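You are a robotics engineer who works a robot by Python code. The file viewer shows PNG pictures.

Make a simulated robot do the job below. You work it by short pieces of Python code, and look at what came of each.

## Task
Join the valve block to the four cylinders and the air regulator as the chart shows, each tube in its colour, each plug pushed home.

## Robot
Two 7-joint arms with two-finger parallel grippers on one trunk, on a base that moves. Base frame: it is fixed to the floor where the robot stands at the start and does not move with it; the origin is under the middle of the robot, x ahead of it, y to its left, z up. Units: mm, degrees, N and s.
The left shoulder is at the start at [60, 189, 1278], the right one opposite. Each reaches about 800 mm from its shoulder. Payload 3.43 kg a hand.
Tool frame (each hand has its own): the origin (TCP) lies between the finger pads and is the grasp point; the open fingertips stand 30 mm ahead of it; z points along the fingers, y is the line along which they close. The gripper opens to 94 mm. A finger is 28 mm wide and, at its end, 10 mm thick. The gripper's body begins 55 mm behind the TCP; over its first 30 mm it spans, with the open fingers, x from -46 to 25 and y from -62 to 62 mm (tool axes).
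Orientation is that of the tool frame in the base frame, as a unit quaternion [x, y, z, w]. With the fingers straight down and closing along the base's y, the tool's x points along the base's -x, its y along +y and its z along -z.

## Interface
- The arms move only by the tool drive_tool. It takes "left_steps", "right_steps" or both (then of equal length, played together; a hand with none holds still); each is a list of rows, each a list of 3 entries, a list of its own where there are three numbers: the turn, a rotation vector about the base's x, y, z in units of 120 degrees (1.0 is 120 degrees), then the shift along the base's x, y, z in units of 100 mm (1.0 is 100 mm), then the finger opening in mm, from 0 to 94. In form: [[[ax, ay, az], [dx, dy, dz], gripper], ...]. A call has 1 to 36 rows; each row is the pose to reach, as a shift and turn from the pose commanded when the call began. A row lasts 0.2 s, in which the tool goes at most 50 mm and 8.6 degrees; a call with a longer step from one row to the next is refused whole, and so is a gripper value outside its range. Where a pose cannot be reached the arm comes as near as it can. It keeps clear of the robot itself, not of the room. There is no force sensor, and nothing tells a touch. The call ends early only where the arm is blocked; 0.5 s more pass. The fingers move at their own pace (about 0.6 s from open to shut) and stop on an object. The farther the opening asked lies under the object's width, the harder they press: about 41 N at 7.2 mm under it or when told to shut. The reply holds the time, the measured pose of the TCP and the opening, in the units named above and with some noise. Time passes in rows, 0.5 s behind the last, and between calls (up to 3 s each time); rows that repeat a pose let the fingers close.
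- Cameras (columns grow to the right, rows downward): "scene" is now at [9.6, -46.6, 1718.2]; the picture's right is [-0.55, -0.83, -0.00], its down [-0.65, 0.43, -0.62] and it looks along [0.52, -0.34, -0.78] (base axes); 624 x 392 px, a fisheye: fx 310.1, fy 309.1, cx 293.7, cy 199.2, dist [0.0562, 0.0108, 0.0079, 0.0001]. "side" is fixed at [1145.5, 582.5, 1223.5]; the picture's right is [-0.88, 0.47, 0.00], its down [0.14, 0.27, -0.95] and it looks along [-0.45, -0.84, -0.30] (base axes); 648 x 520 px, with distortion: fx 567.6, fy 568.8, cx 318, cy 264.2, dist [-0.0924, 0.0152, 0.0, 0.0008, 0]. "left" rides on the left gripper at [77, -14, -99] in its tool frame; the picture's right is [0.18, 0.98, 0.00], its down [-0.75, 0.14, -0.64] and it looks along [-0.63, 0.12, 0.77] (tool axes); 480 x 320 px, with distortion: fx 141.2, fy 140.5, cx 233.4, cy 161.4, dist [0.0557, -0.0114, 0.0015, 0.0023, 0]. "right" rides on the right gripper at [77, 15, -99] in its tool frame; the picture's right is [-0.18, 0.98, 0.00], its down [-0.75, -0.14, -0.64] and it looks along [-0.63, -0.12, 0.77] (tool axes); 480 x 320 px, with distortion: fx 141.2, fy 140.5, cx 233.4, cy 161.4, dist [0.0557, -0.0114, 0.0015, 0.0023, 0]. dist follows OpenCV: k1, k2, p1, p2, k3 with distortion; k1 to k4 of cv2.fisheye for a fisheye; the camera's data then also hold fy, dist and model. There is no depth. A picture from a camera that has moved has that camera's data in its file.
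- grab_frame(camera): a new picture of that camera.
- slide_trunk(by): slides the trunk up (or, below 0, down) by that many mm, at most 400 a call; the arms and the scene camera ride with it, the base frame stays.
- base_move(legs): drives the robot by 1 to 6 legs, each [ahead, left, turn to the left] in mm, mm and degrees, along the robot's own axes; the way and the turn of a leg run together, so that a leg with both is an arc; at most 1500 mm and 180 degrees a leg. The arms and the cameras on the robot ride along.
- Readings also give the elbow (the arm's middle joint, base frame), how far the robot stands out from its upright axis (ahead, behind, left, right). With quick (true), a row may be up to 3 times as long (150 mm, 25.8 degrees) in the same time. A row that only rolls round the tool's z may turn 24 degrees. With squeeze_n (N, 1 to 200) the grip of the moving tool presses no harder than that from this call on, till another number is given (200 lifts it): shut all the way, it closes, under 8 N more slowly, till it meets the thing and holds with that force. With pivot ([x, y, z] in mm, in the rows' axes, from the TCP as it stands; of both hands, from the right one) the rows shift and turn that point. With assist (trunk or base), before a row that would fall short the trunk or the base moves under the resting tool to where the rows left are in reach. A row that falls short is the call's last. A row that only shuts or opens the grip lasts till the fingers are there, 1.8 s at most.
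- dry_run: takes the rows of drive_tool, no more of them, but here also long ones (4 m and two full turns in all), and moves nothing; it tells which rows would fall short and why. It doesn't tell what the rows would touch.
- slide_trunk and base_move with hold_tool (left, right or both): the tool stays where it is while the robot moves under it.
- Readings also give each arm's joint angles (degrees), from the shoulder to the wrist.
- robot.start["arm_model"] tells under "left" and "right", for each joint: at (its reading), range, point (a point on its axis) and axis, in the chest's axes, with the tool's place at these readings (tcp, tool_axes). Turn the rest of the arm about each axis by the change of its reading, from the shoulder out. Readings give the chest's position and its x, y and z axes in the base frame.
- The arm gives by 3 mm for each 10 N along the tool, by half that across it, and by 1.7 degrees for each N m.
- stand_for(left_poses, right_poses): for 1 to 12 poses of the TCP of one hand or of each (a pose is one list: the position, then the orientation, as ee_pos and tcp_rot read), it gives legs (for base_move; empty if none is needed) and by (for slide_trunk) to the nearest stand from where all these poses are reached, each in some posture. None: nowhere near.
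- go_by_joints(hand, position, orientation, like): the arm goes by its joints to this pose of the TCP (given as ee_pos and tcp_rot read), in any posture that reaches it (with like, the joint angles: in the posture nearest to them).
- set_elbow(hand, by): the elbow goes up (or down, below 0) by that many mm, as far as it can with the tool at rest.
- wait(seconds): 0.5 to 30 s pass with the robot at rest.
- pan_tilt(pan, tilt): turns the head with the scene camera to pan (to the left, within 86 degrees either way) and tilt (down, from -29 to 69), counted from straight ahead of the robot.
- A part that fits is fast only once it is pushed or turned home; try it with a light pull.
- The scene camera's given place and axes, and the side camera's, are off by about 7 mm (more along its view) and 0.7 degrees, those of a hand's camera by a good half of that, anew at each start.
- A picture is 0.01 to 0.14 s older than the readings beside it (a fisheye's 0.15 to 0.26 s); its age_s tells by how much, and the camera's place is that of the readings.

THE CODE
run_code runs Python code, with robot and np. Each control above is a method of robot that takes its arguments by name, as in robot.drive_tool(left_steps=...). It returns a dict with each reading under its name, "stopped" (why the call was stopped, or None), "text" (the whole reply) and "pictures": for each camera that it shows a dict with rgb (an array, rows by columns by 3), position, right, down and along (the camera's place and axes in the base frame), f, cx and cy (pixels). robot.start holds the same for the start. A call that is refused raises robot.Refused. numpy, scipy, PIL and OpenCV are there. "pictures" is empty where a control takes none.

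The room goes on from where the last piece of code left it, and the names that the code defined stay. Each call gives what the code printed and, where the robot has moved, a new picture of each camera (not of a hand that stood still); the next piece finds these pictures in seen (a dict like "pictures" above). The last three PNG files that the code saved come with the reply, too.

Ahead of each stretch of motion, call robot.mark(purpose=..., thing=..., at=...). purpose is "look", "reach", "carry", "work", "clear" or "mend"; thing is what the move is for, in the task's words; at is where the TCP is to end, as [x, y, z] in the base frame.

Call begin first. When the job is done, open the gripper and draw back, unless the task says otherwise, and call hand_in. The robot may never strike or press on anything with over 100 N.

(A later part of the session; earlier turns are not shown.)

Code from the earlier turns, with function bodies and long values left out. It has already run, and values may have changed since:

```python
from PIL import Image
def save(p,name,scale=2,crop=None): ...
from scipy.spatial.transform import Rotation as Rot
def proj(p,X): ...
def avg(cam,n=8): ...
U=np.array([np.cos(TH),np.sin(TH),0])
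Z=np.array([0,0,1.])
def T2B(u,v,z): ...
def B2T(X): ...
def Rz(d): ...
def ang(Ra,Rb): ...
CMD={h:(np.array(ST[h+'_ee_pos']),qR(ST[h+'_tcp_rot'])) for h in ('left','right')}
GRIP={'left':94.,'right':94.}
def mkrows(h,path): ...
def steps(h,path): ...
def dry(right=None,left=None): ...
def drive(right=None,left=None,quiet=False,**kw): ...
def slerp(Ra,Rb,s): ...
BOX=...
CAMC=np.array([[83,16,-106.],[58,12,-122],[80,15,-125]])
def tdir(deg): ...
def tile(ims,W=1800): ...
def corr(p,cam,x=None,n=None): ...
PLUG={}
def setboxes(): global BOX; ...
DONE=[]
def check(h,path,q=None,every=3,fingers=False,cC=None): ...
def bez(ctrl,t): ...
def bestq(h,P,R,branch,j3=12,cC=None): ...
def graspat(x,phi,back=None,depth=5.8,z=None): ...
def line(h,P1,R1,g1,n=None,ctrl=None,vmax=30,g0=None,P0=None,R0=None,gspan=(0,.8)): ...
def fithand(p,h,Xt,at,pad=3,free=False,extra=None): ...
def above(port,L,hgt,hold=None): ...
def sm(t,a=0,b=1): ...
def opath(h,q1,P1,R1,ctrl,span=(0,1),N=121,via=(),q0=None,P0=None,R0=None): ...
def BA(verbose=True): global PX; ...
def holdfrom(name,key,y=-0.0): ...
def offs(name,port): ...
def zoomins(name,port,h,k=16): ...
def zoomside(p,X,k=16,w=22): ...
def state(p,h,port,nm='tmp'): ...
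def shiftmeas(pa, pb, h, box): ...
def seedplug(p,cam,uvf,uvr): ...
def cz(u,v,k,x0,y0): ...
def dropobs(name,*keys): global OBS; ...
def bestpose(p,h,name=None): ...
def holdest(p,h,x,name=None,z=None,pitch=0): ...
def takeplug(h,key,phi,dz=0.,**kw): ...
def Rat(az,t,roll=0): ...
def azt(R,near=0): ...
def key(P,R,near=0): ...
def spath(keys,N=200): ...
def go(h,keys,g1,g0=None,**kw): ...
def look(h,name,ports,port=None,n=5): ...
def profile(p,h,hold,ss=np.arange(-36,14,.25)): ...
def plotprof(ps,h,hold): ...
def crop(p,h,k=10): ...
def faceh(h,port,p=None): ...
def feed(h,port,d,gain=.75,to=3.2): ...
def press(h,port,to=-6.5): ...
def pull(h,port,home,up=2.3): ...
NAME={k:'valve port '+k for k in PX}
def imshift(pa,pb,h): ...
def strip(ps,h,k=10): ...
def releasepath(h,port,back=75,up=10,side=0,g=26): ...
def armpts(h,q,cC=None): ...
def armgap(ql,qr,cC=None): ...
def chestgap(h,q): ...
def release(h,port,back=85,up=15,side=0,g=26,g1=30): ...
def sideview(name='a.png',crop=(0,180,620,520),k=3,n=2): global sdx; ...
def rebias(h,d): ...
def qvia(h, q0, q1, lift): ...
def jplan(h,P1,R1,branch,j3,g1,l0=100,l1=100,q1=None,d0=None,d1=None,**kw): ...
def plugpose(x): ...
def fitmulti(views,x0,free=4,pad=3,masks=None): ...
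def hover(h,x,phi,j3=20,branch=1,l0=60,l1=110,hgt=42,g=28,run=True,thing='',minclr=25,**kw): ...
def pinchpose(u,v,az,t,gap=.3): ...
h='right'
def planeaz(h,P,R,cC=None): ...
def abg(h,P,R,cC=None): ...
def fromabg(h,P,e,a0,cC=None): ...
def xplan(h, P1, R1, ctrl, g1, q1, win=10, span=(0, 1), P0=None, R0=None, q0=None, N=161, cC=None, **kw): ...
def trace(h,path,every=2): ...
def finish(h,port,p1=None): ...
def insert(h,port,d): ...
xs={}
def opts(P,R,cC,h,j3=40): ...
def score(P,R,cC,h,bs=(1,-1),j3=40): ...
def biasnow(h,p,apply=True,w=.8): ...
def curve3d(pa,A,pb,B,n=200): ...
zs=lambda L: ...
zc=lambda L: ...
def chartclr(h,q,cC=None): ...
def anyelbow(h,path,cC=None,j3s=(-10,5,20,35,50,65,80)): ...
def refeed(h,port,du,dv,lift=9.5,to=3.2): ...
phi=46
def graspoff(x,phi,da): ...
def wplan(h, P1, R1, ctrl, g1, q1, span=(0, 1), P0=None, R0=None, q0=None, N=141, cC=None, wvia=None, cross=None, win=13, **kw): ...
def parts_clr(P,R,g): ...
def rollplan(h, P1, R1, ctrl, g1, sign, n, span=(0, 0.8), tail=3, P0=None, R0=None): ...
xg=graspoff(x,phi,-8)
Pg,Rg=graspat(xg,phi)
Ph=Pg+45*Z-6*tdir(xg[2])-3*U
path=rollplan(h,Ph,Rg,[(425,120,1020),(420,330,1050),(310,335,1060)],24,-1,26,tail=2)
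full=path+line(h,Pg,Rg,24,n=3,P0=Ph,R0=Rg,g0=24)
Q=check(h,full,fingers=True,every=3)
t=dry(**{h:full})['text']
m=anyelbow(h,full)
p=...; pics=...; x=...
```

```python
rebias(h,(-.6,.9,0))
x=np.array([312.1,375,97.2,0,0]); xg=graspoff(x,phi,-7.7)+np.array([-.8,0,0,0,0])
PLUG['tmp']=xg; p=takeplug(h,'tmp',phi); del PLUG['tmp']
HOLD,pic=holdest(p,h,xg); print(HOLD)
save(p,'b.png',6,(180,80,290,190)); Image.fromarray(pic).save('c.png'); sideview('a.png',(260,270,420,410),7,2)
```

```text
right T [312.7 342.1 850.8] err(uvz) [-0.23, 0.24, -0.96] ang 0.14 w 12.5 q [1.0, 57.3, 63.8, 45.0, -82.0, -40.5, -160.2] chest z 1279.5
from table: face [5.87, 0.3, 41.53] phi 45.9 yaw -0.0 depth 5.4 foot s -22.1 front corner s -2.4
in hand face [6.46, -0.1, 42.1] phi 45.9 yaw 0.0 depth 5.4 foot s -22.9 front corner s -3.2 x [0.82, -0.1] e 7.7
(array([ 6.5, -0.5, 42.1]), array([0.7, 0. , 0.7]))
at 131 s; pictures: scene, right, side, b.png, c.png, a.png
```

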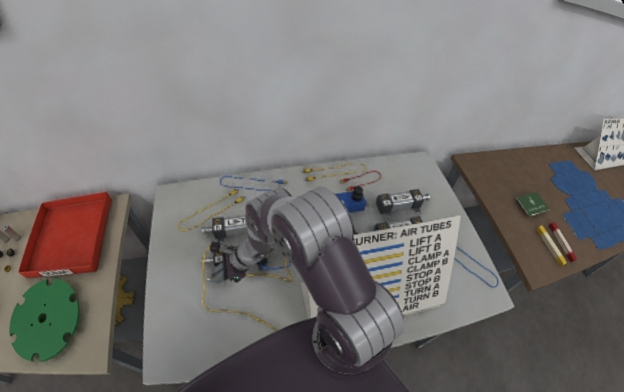

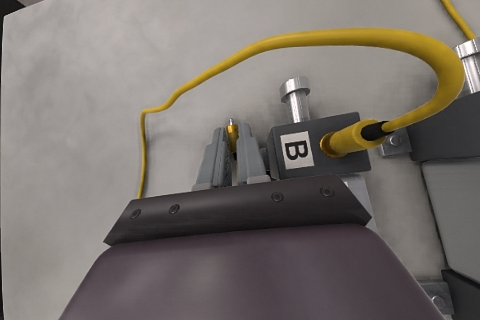

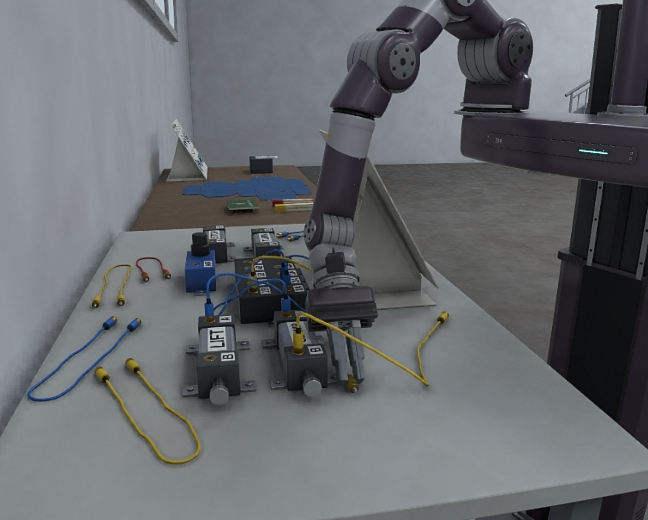

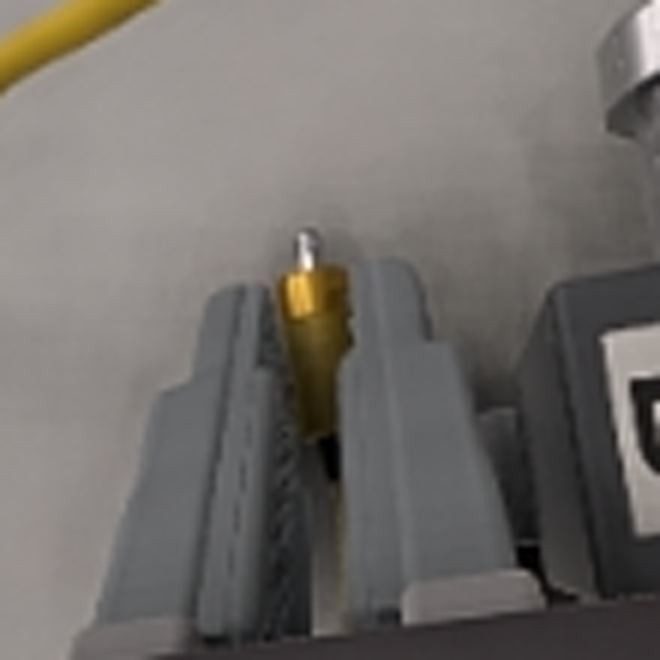

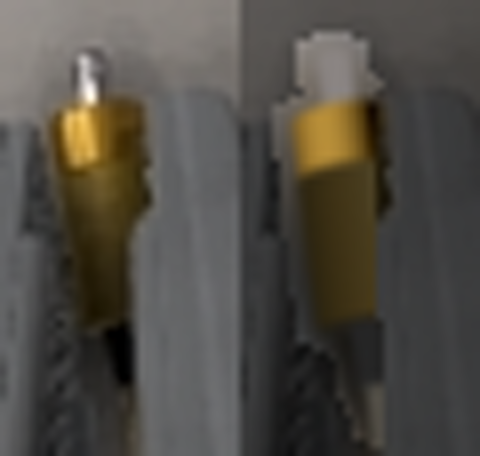

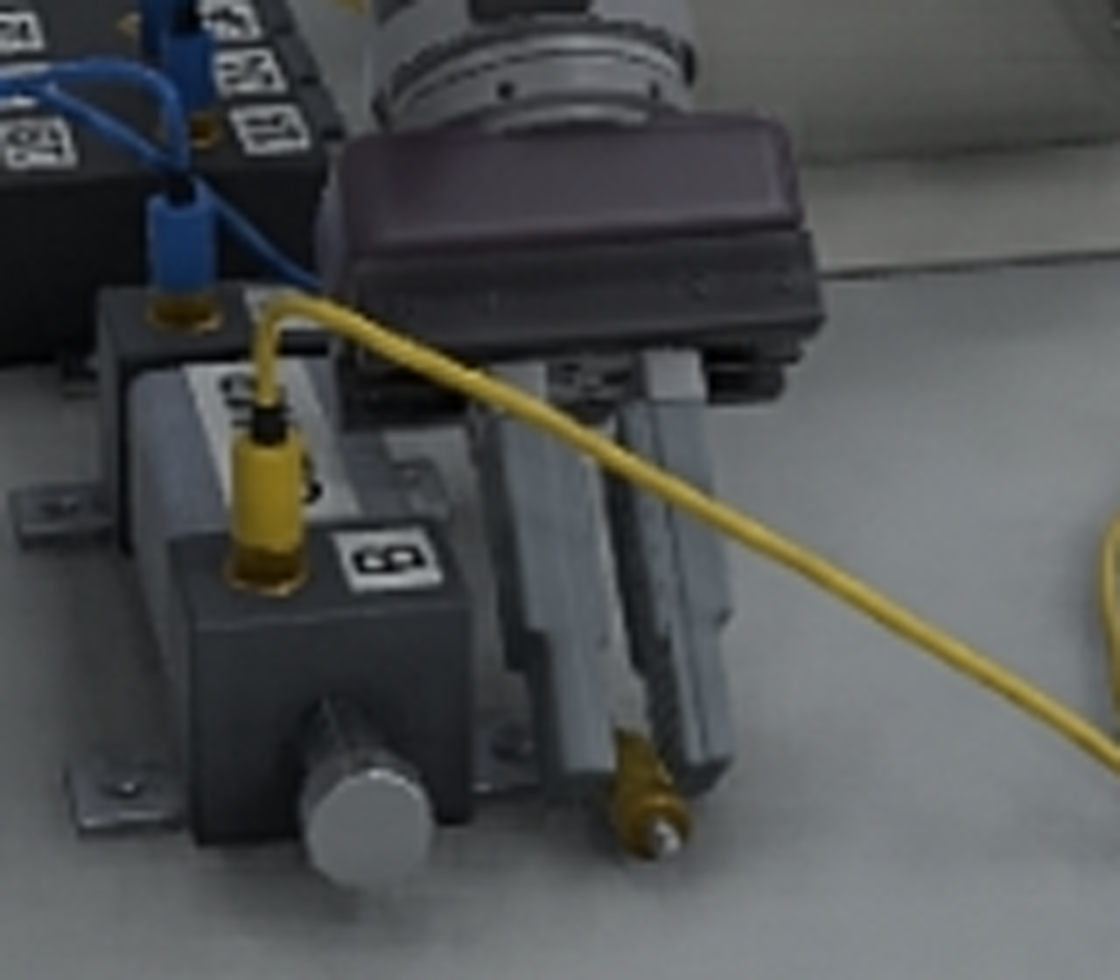

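```python
port='LB'; P2,R2=above(port,-147,20); q1=bestq(h,P2,R2,-1,44); print(q1.round(0),B2T(P2))
path=wplan(h,P2,R2,[(308,325,900),(295,285,1000),(380,280,1040),(475,315,1030),(483,322,965)],0,q1,span=(.12,.92))
Q=check(h,path,fingers=True,every=2); print(dry(**{h:path})['text'],min(chestgap(h,q) for q in Q)); trace(h,path,2); anyelbow(h,path)
```

```text
[ -2.  56.  44.  60. -14. -26.   7.] [480.7 319.8 923.5]
0 [312. 337. 865.] [   2   54   65   48  -83  -40 -159] e 0.000 clr 9 Cfeet
2 [312. 320. 911.] [   4   41   67   59  -82  -40 -152] e 0.000 clr 28 Ccyl
4 [318. 312. 937.] [   5   35   67   66  -78  -39 -141] e 0.000 clr 41 Ccyl
6 [327. 306. 956.] [   5   31   65   71  -74  -38 -131] e 0.000 clr 43 plugCB
8 [338. 302. 972.] [   5   29   63   75  -69  -37 -120] e 0.000 clr 49 plugCB
10 [350. 300. 985.] [   5   27   61   78  -64  -36 -109] e 0.000 clr 56 plugCB
12 [363. 299. 994.] [  5  27  59  80 -59 -35 -98] e 0.000 clr 61 plugCB
14 [ 378.  299. 1001.] [  4  28  57  81 -53 -34 -87] e 0.000 clr 66 plugCB
16 [ 392.  300. 1005.] [  4  29  54  81 -48 -33 -76] e 0.000 clr 71 plugCB
18 [ 407.  301. 1007.] [  3  31  52  81 -43 -32 -65] e 0.000 clr 76 plugCB
20 [ 422.  304. 1006.] [  2  33  50  80 -38 -31 -54] e 0.000 clr 83 plugCB
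22 [ 436.  307. 1002.] [  2  36  47  79 -33 -31 -43] e 0.000 clr 88 plugCB
24 [449. 310. 996.] [  1  39  45  77 -28 -30 -32] e 0.000 clr 89 plugCB
26 [461. 313. 986.] [  0  43  43  75 -24 -29 -20] e 0.000 clr 73 plugCA
28 [471. 316. 973.] [ -1  47  41  72 -19 -28  -9] e 0.000 clr 59 plugCA
30 [479. 319. 953.] [ -1  52  39  69 -15 -27   2] e 0.000 clr 52 plugCA
32 [481. 320. 924.] [ -2  58  38  65 -13 -27   6] e 0.000 clr 23 Lcyl
rows 33 min clr 9 Cfeet at 0 max e 0.000 max dq [1. 8. 2. 6. 3. 1. 6.] steps 32.3 7.5
right hand would fall short: row 27, 28, 29, 30, 31, 32, 33 (row 27: joint 4, 7 at its end (1 is at the shoulder); short by 3.0 mm and 73.0 degrees; another posture of the arm reaches the last pose; with assist the robot looks for a place from which the rows are in reach) 145.07893779084944
0 [311. 371. 839.] [-271.   44.    1.] | 2 [314. 354. 885.] [-279.   43.    6.] | 4 [324. 345. 910.] [68. 41. 14.] | 6 [336. 338. 929.] [54. 38. 20.] | 8 [351. 332. 945.] [39. 34. 27.] | 10 [366. 328. 957.] [24. 29. 33.] | 12 [382. 324. 966.] [ 7. 22. 38.] | 14 [399. 322. 972.] [-11.  14.  42.] | 16 [415. 320. 975.] [-31.   3.  44.] | 18 [431. 320. 976.] [-52.  -9.  44.] | 20 [446. 321. 975.] [-72. -20.  42.] | 22 [460. 322. 971.] [-90. -30.  37.] | 24 [473. 324. 964.] [-106.  -37.   30.] | 26 [484. 327. 954.] [-119.  -42.   22.] | 28 [494. 330. 940.] [-132.  -45.   13.] | 30 [501. 333. 920.] [-143.  -46.    3.] | 32 [503. 333. 890.] [-147.  -46.   -0.] | 
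chart/wall clr by elbow {-10: 57, 5: 57, 20: 57, 35: 57, 50: 57, 65: 54, 80: 49}
at 131 s; pictures: scene, side
```

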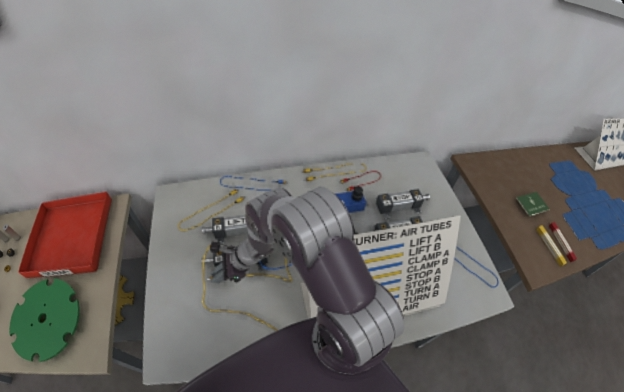

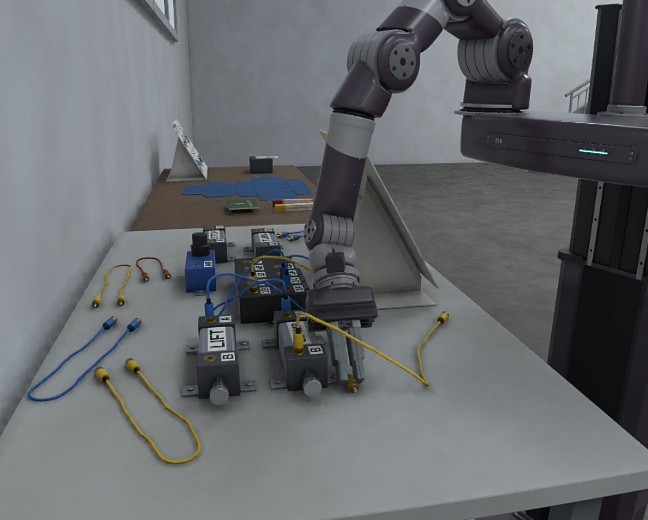

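```python
rows=mkrows(h,path); print(np.array([r[0] for r in rows[23:30]]).round(2)*120)
```

```text
[[  70.8   80.4 -124.8]
 [  76.8   84.  -128.4]
 [  82.8   88.8 -132. ]
 [ -82.8  -86.4  126. ]
 [ -81.6  -84.   118.8]
 [ -80.4  -81.6  111.6]
 [ -79.2  -78.   104.4]]
at 131 s; pictures: none, as the robot has not moved
```

```python
def mkrows(h,path):
    p0,R0=CMD[h]; out=[]; prev=np.zeros(3)
    for p,R,g in path:
        v=np.degrees(Rot.from_matrix(R@R0.T).as_rotvec()); n=np.linalg.norm(v)
        if n>20:
            w=v-360*v/n
            if np.linalg.norm(w-prev)<np.linalg.norm(v-prev): v=w
        prev=v; out.append([[float(x) for x in v/120],[float(x) for x in (p-p0)/100],float(np.clip(g,0,94))])
    return out
def rowstep(h,path):
    r=np.array([[0,0,0]]+[x[0] for x in mkrows(h,path)])*120; return np.linalg.norm(np.diff(r,axis=0),axis=1).max()
print(rowstep(h,path),steps(h,path)); print(dry(**{h:path})['text'])
```

```text
8.385750975881178 (np.float64(32.27476922673787), np.float64(7.459760496396016))
every row is in reach
at 131 s; pictures: scene, side
```

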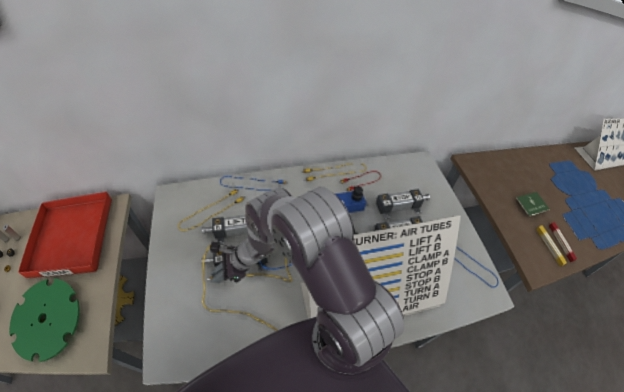

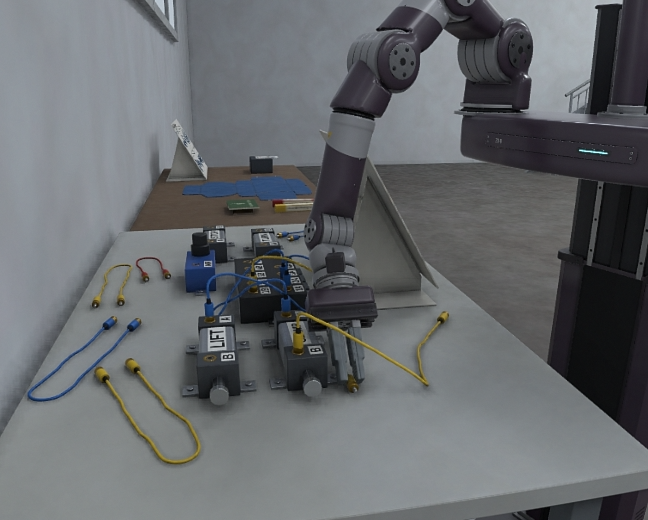

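```python
robot.mark(purpose='carry',thing='yellow plug to LIFT B',at=P2.tolist()); drive(**{h:path})
p,sdx,pics=look(h,'R12',['LB']); BA(False); d=offs('R12',port)
save(p,'b.png',3); save(sdx,'a.png',4,(170,200,480,410)); Image.fromarray(tile([zoomins('R12',port,h,20)]+list(pics))).save('c.png')
```

```text
right T [480.  318.9 921. ] err(uvz) [-0.64, -0.96, -2.55] ang 0.27 w 12.5 q [-1.8, 57.7, 39.4, 64.3, -12.2, -27.8, 5.3] chest z 1279.5
R12 LB [503.1 334.5] amp 51 rel 0.14; 
R12 pin-port (u,v) [0.09, -1.45] face height 18.62 tilt [0.1, -0.03] VN [-0.29, -0.19, -0.07, 0.02, -0.02, -0.01]
at 138 s; pictures: scene, right, side, b.png, a.png, c.png
```

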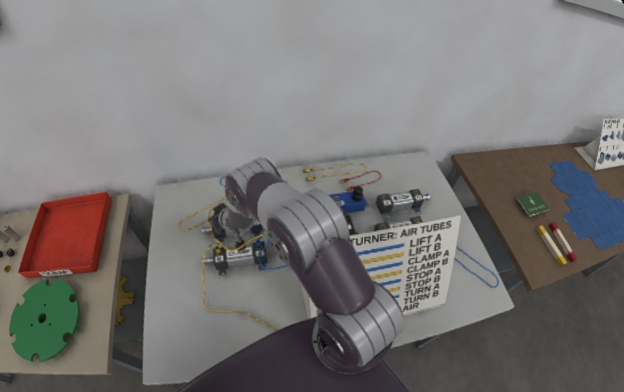

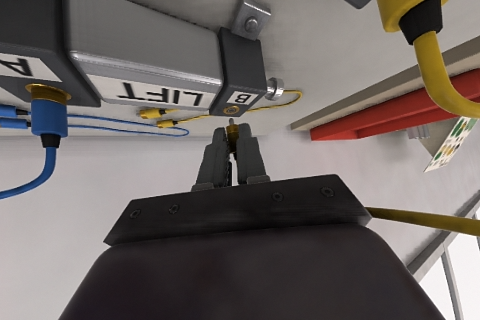

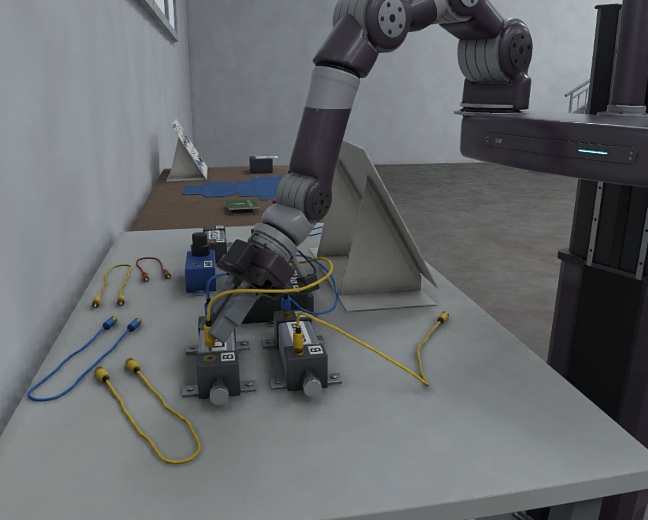

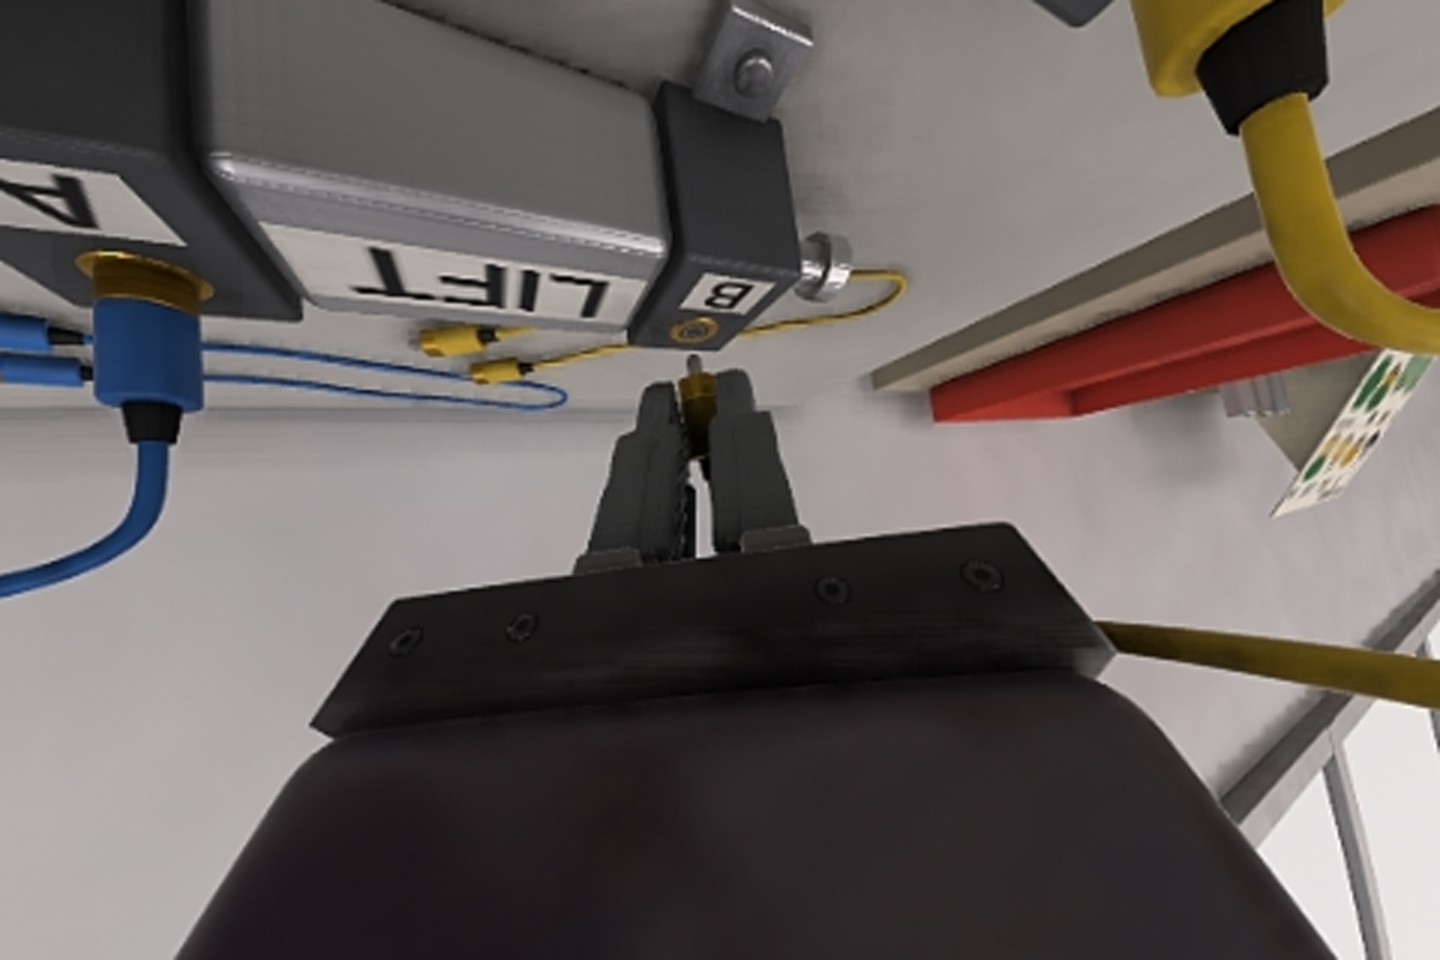

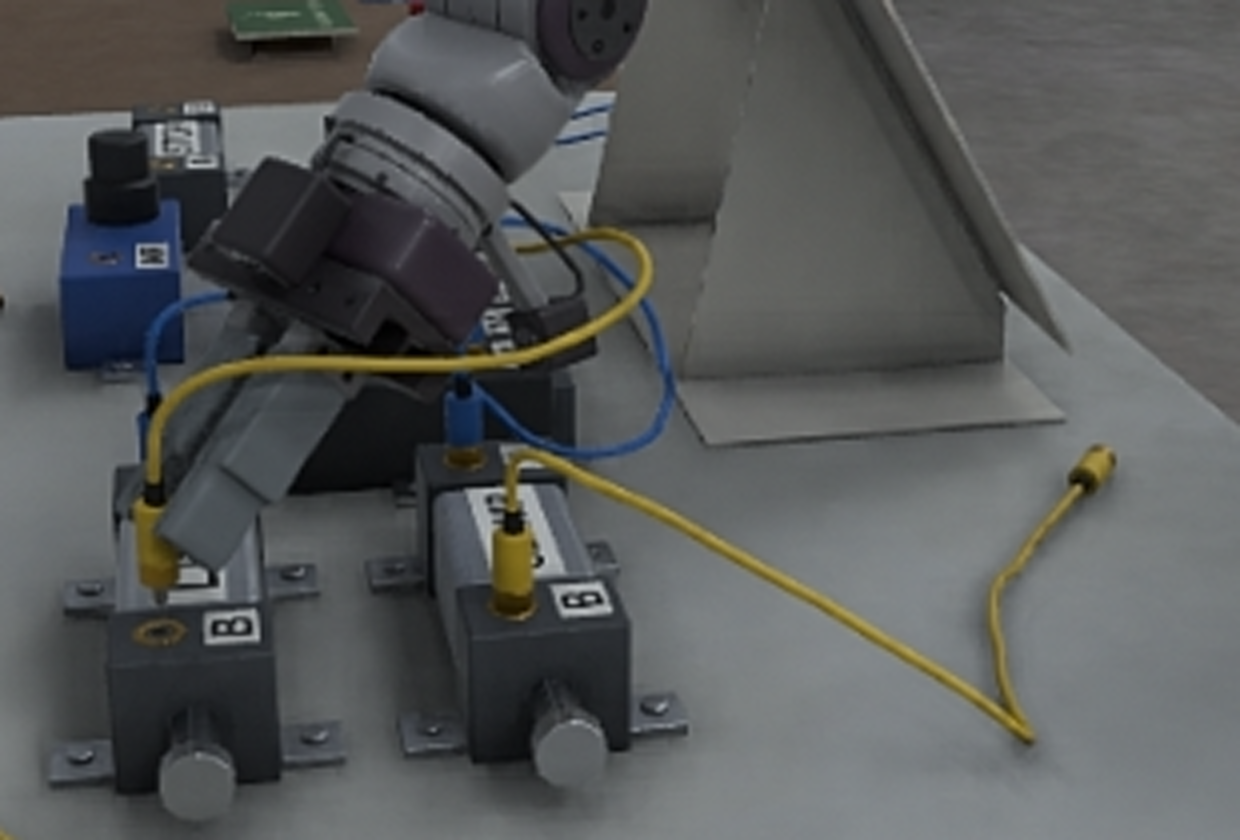

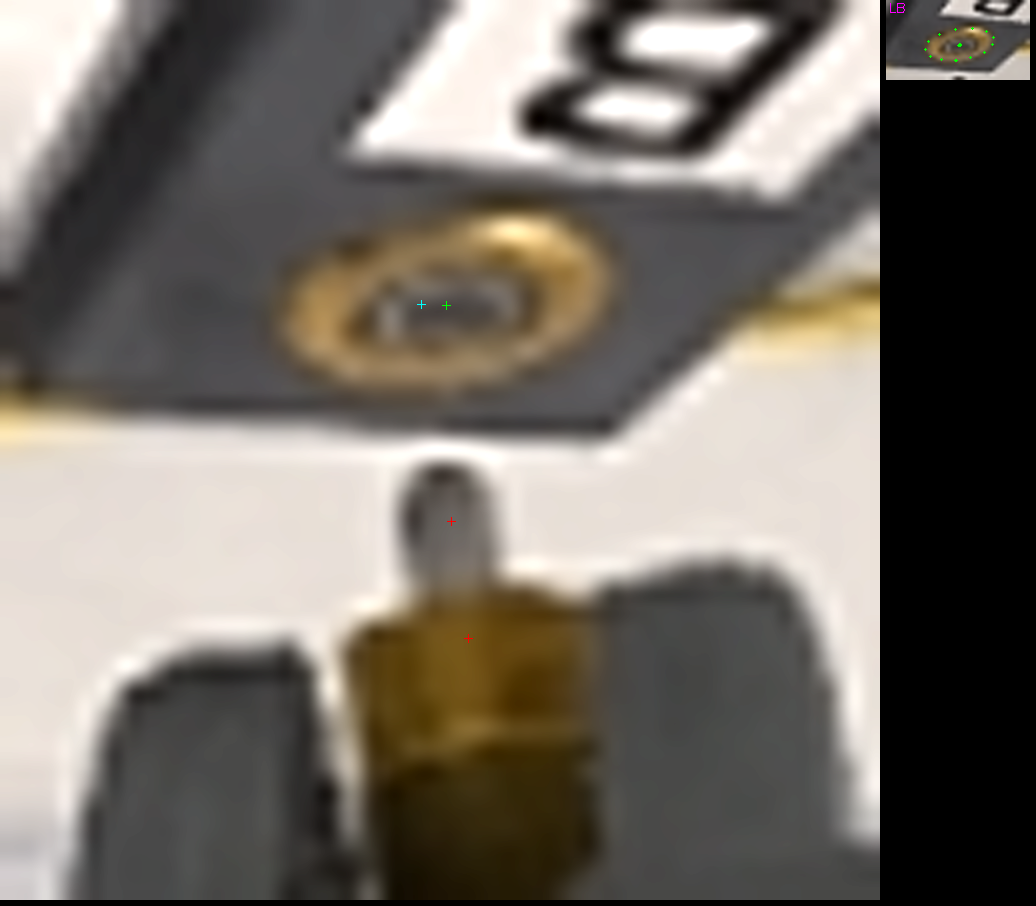

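```python
d[1]-=.15
ok,ps=insert(h,port,d); Image.fromarray(strip(ps,h)).save('c.png'); print(ok)
sideview('a.png',(170,200,400,410),5,2)
```

```text
right T [481.5 320.2 909.5] err(uvz) [0.93, -0.92, 2.68] ang 0.79 w 12.5 q [-2.0, 60.8, 38.9, 61.9, -11.8, -28.5, 4.9] chest z 1279.9
   face h 6.42 (cmd 3.20) lag 3.22 lateral [1.77, 0.32]
right T [480.9 319.6 902.5] err(uvz) [0.28, -1.54, 5.38] ang 1.25 w 12.5 q [-1.9, 62.4, 38.7, 60.7, -11.7, -29.1, 4.8] chest z 1279.5
   face h -0.18 (cmd -6.50) lag 6.32 lateral [1.31, -0.36]
right T [482.5 320.7 903.7] err(uvz) [1.92, -0.41, -2.43] ang 0.16 w 12.5 q [-1.9, 61.4, 38.7, 61.5, -12.0, -28.1, 5.1] chest z 1280.0
   face h -0.66 (cmd 2.52) lag -3.17 lateral [1.86, 0.75]
   shift press->pull px [0.09000000357627869, -0.8100000023841858]
True
at 141 s; pictures: scene, right, side, c.png, a.png
```

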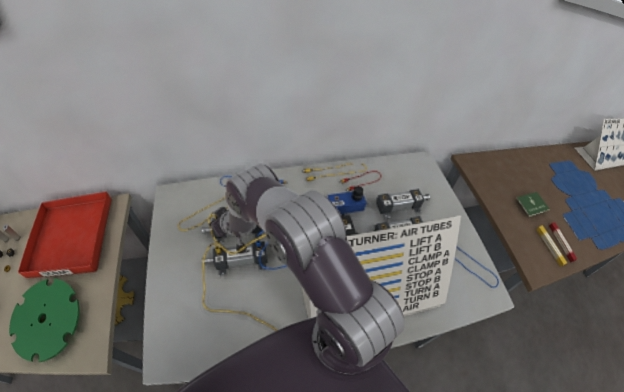

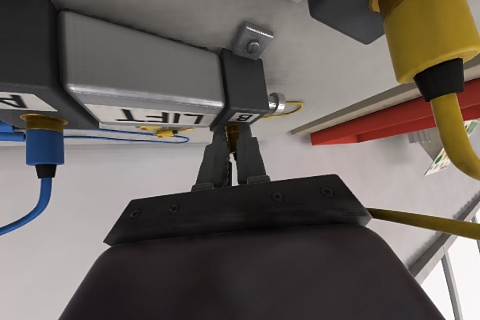

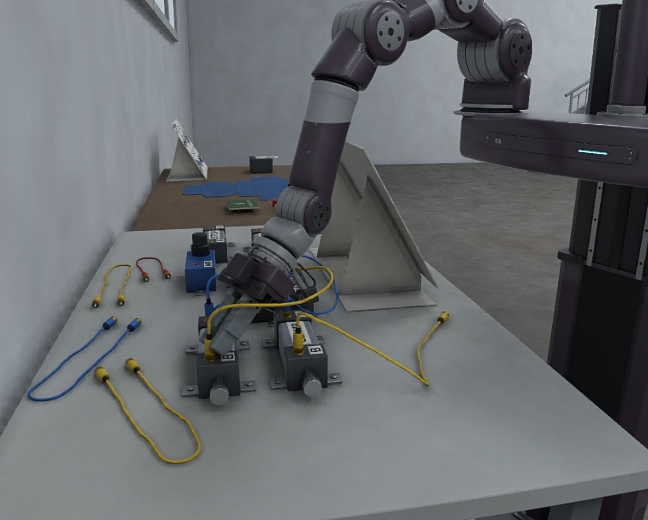

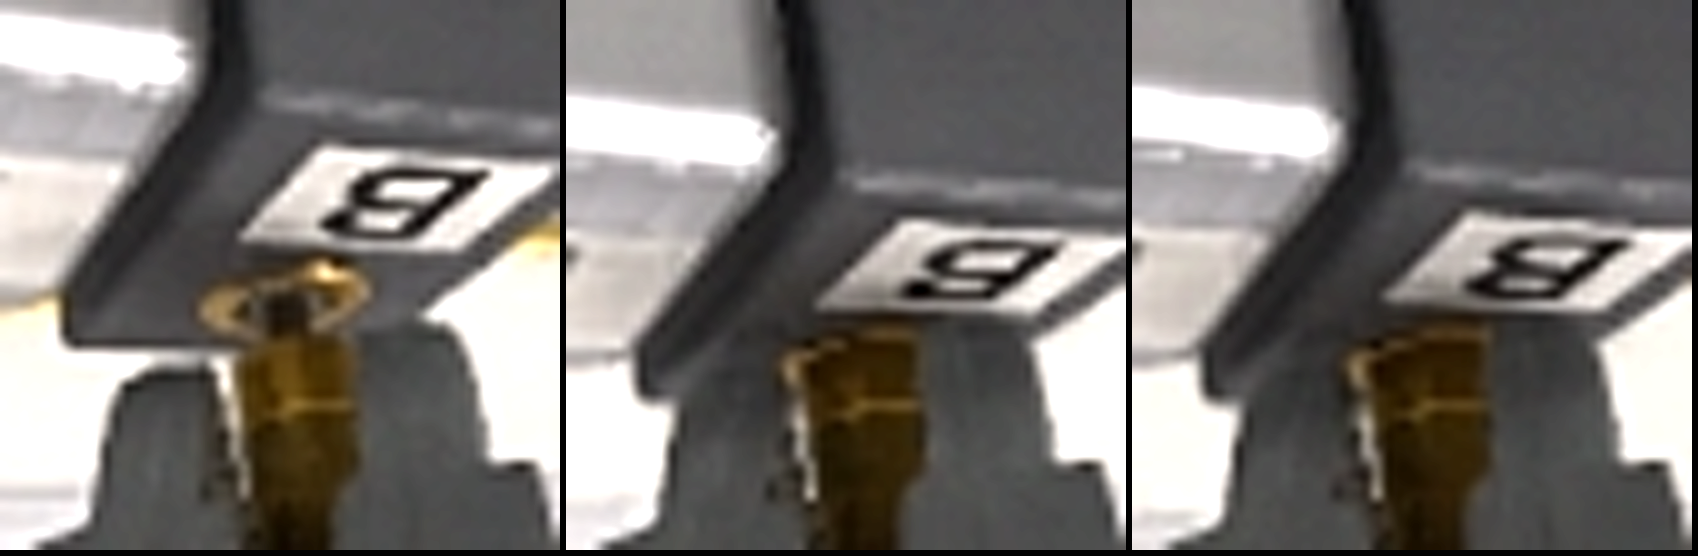

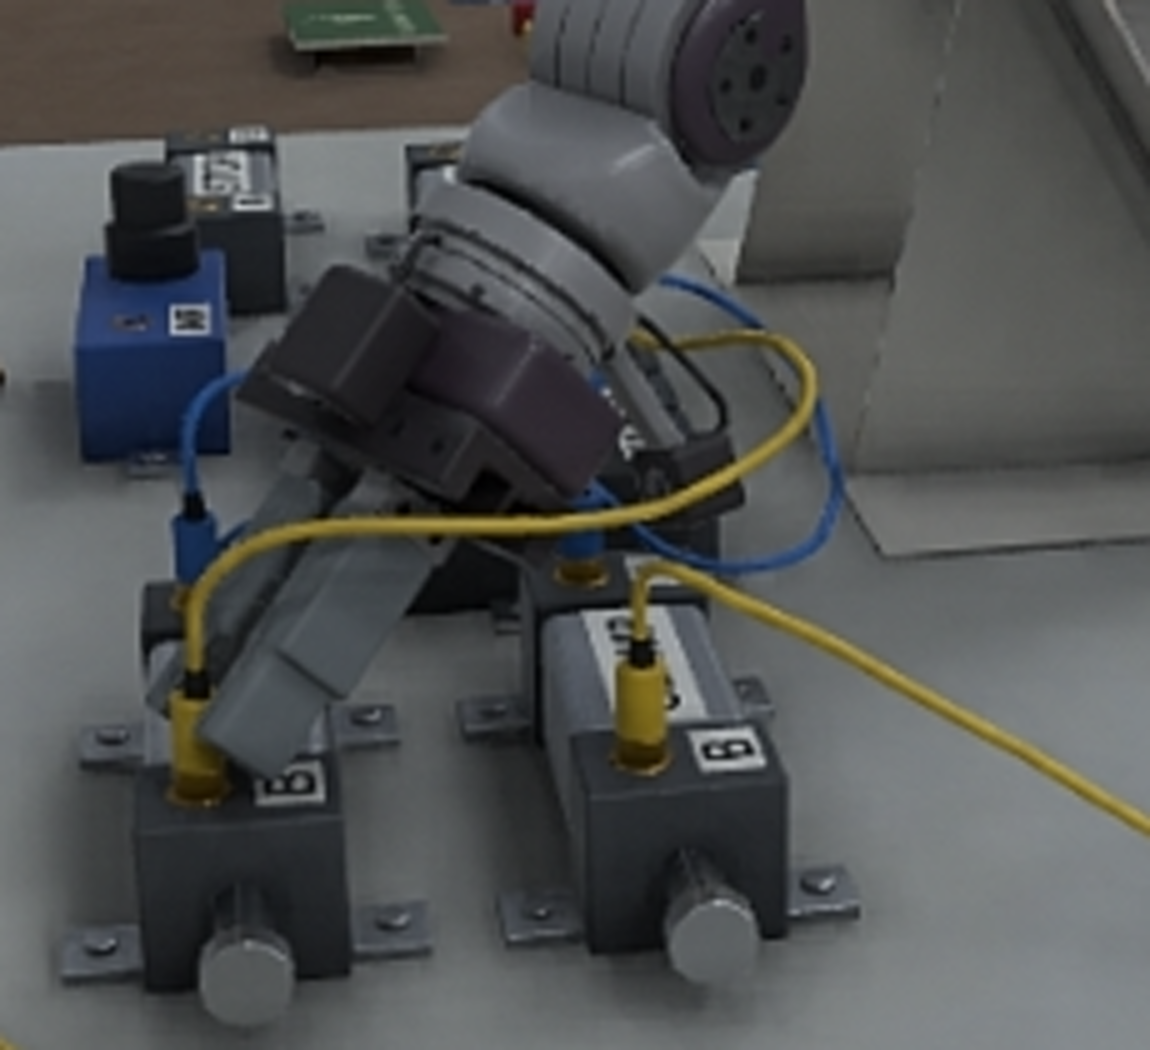

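```python
def release2(h,port,ctrl,end,g=24,g1=28):
    P0,Rc,_=releasepath(h,port); zt=Rc[:,2]; f=lambda k:P0-zt*k[0]+k[1]*Z+(k[2]*Rc[:,1] if len(k)>2 else 0)
    robot.mark(purpose='clear',thing='let go of the plug in '+NAME[port],at=f(end).tolist())
    drive(**{h:[(P0,Rc,g)]+line(h,f(end),Rc,g1,g0=g,P0=P0,R0=Rc,ctrl=[f(k) for k in ctrl],vmax=35)})
    if port not in DONE: DONE.append(port)
    setboxes()
release2(h,port,[(28,8),(35,45)],(45,85))
sideview('a.png',(170,200,480,410),4,3); print(DONE)
xs['Y4b'],pics=fitmulti([('b','side',sdx)],xs['Y4b'],3)
```

```text
right T [ 454.4  302.4 1019.8] err(uvz) [0.94, -1.12, -0.45] ang 0.19 w 27.6 q [-1.3, 35.1, 43.4, 82.2, -13.3, -27.2, 5.9] chest z 1279.8
['CA', '2A', '1A', 'LA', 'CB', '1B', 'LB']
fit [89.2, 156.6, -128.8, 0.0, 0.0] rms 0.72
at 143 s; pictures: scene, right, side, a.png
```

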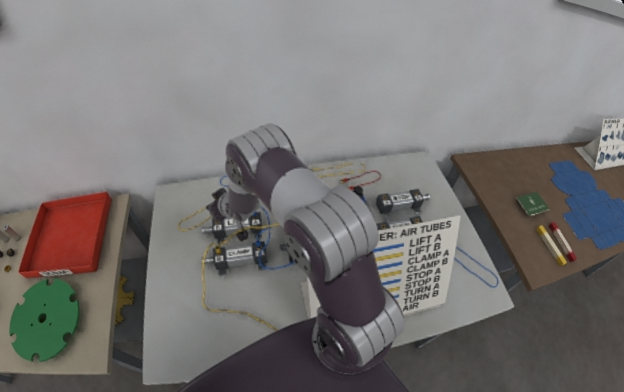

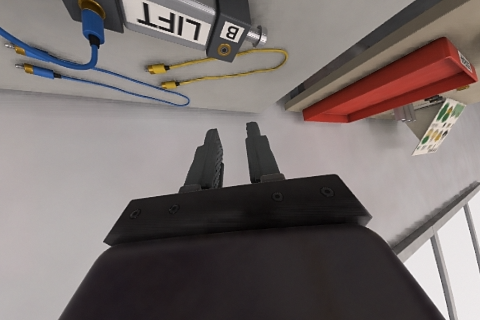

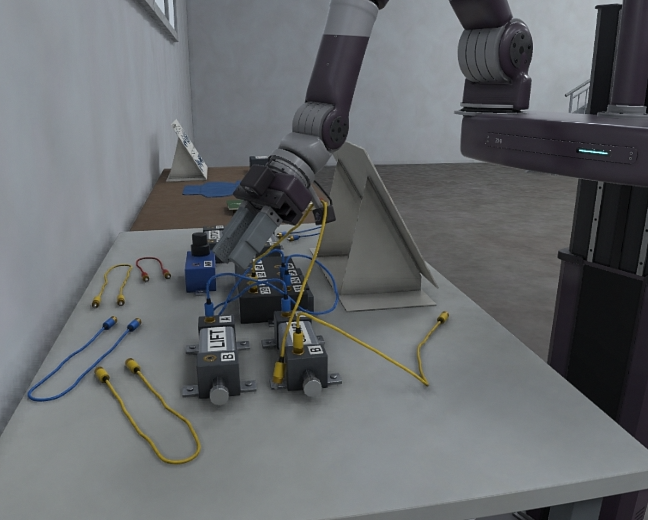

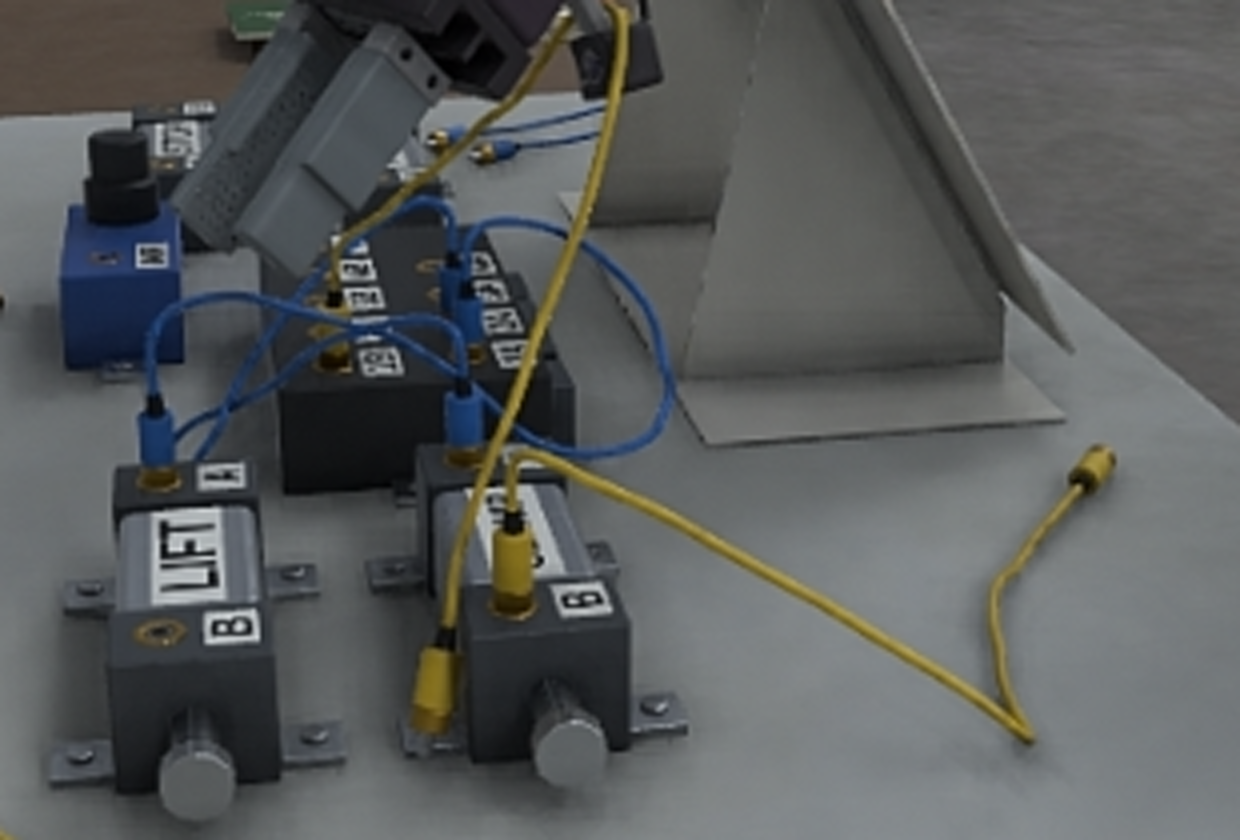

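```python
DONE.remove('LB'); del BOX['plugLB']
sdx=avg('side',8); save(sdx,'a.png',12,(270,150,360,250)); save(sdx,'b.png',10,(225,235,335,400))
sc=avg('scene',8); save(sc,'c.png',10,(195,185,315,300))
P,R=CMD[h]; print(B2T(P+R@np.array([77,15,-99])),CAMC)
for X in CAMC: print(((proj(corr(sdx,'side'),P+R@X)[0]-[270,150]+.5)*12).round(0))
```

```text
[ 340.8  248.2 1033.9] [[  83.   16. -106.]
 [  58.   12. -122.]
 [  80.   15. -125.]]
[615. 815.]
[556. 580.]
[678. 675.]
at 143 s; pictures: a.png, b.png, c.png
```

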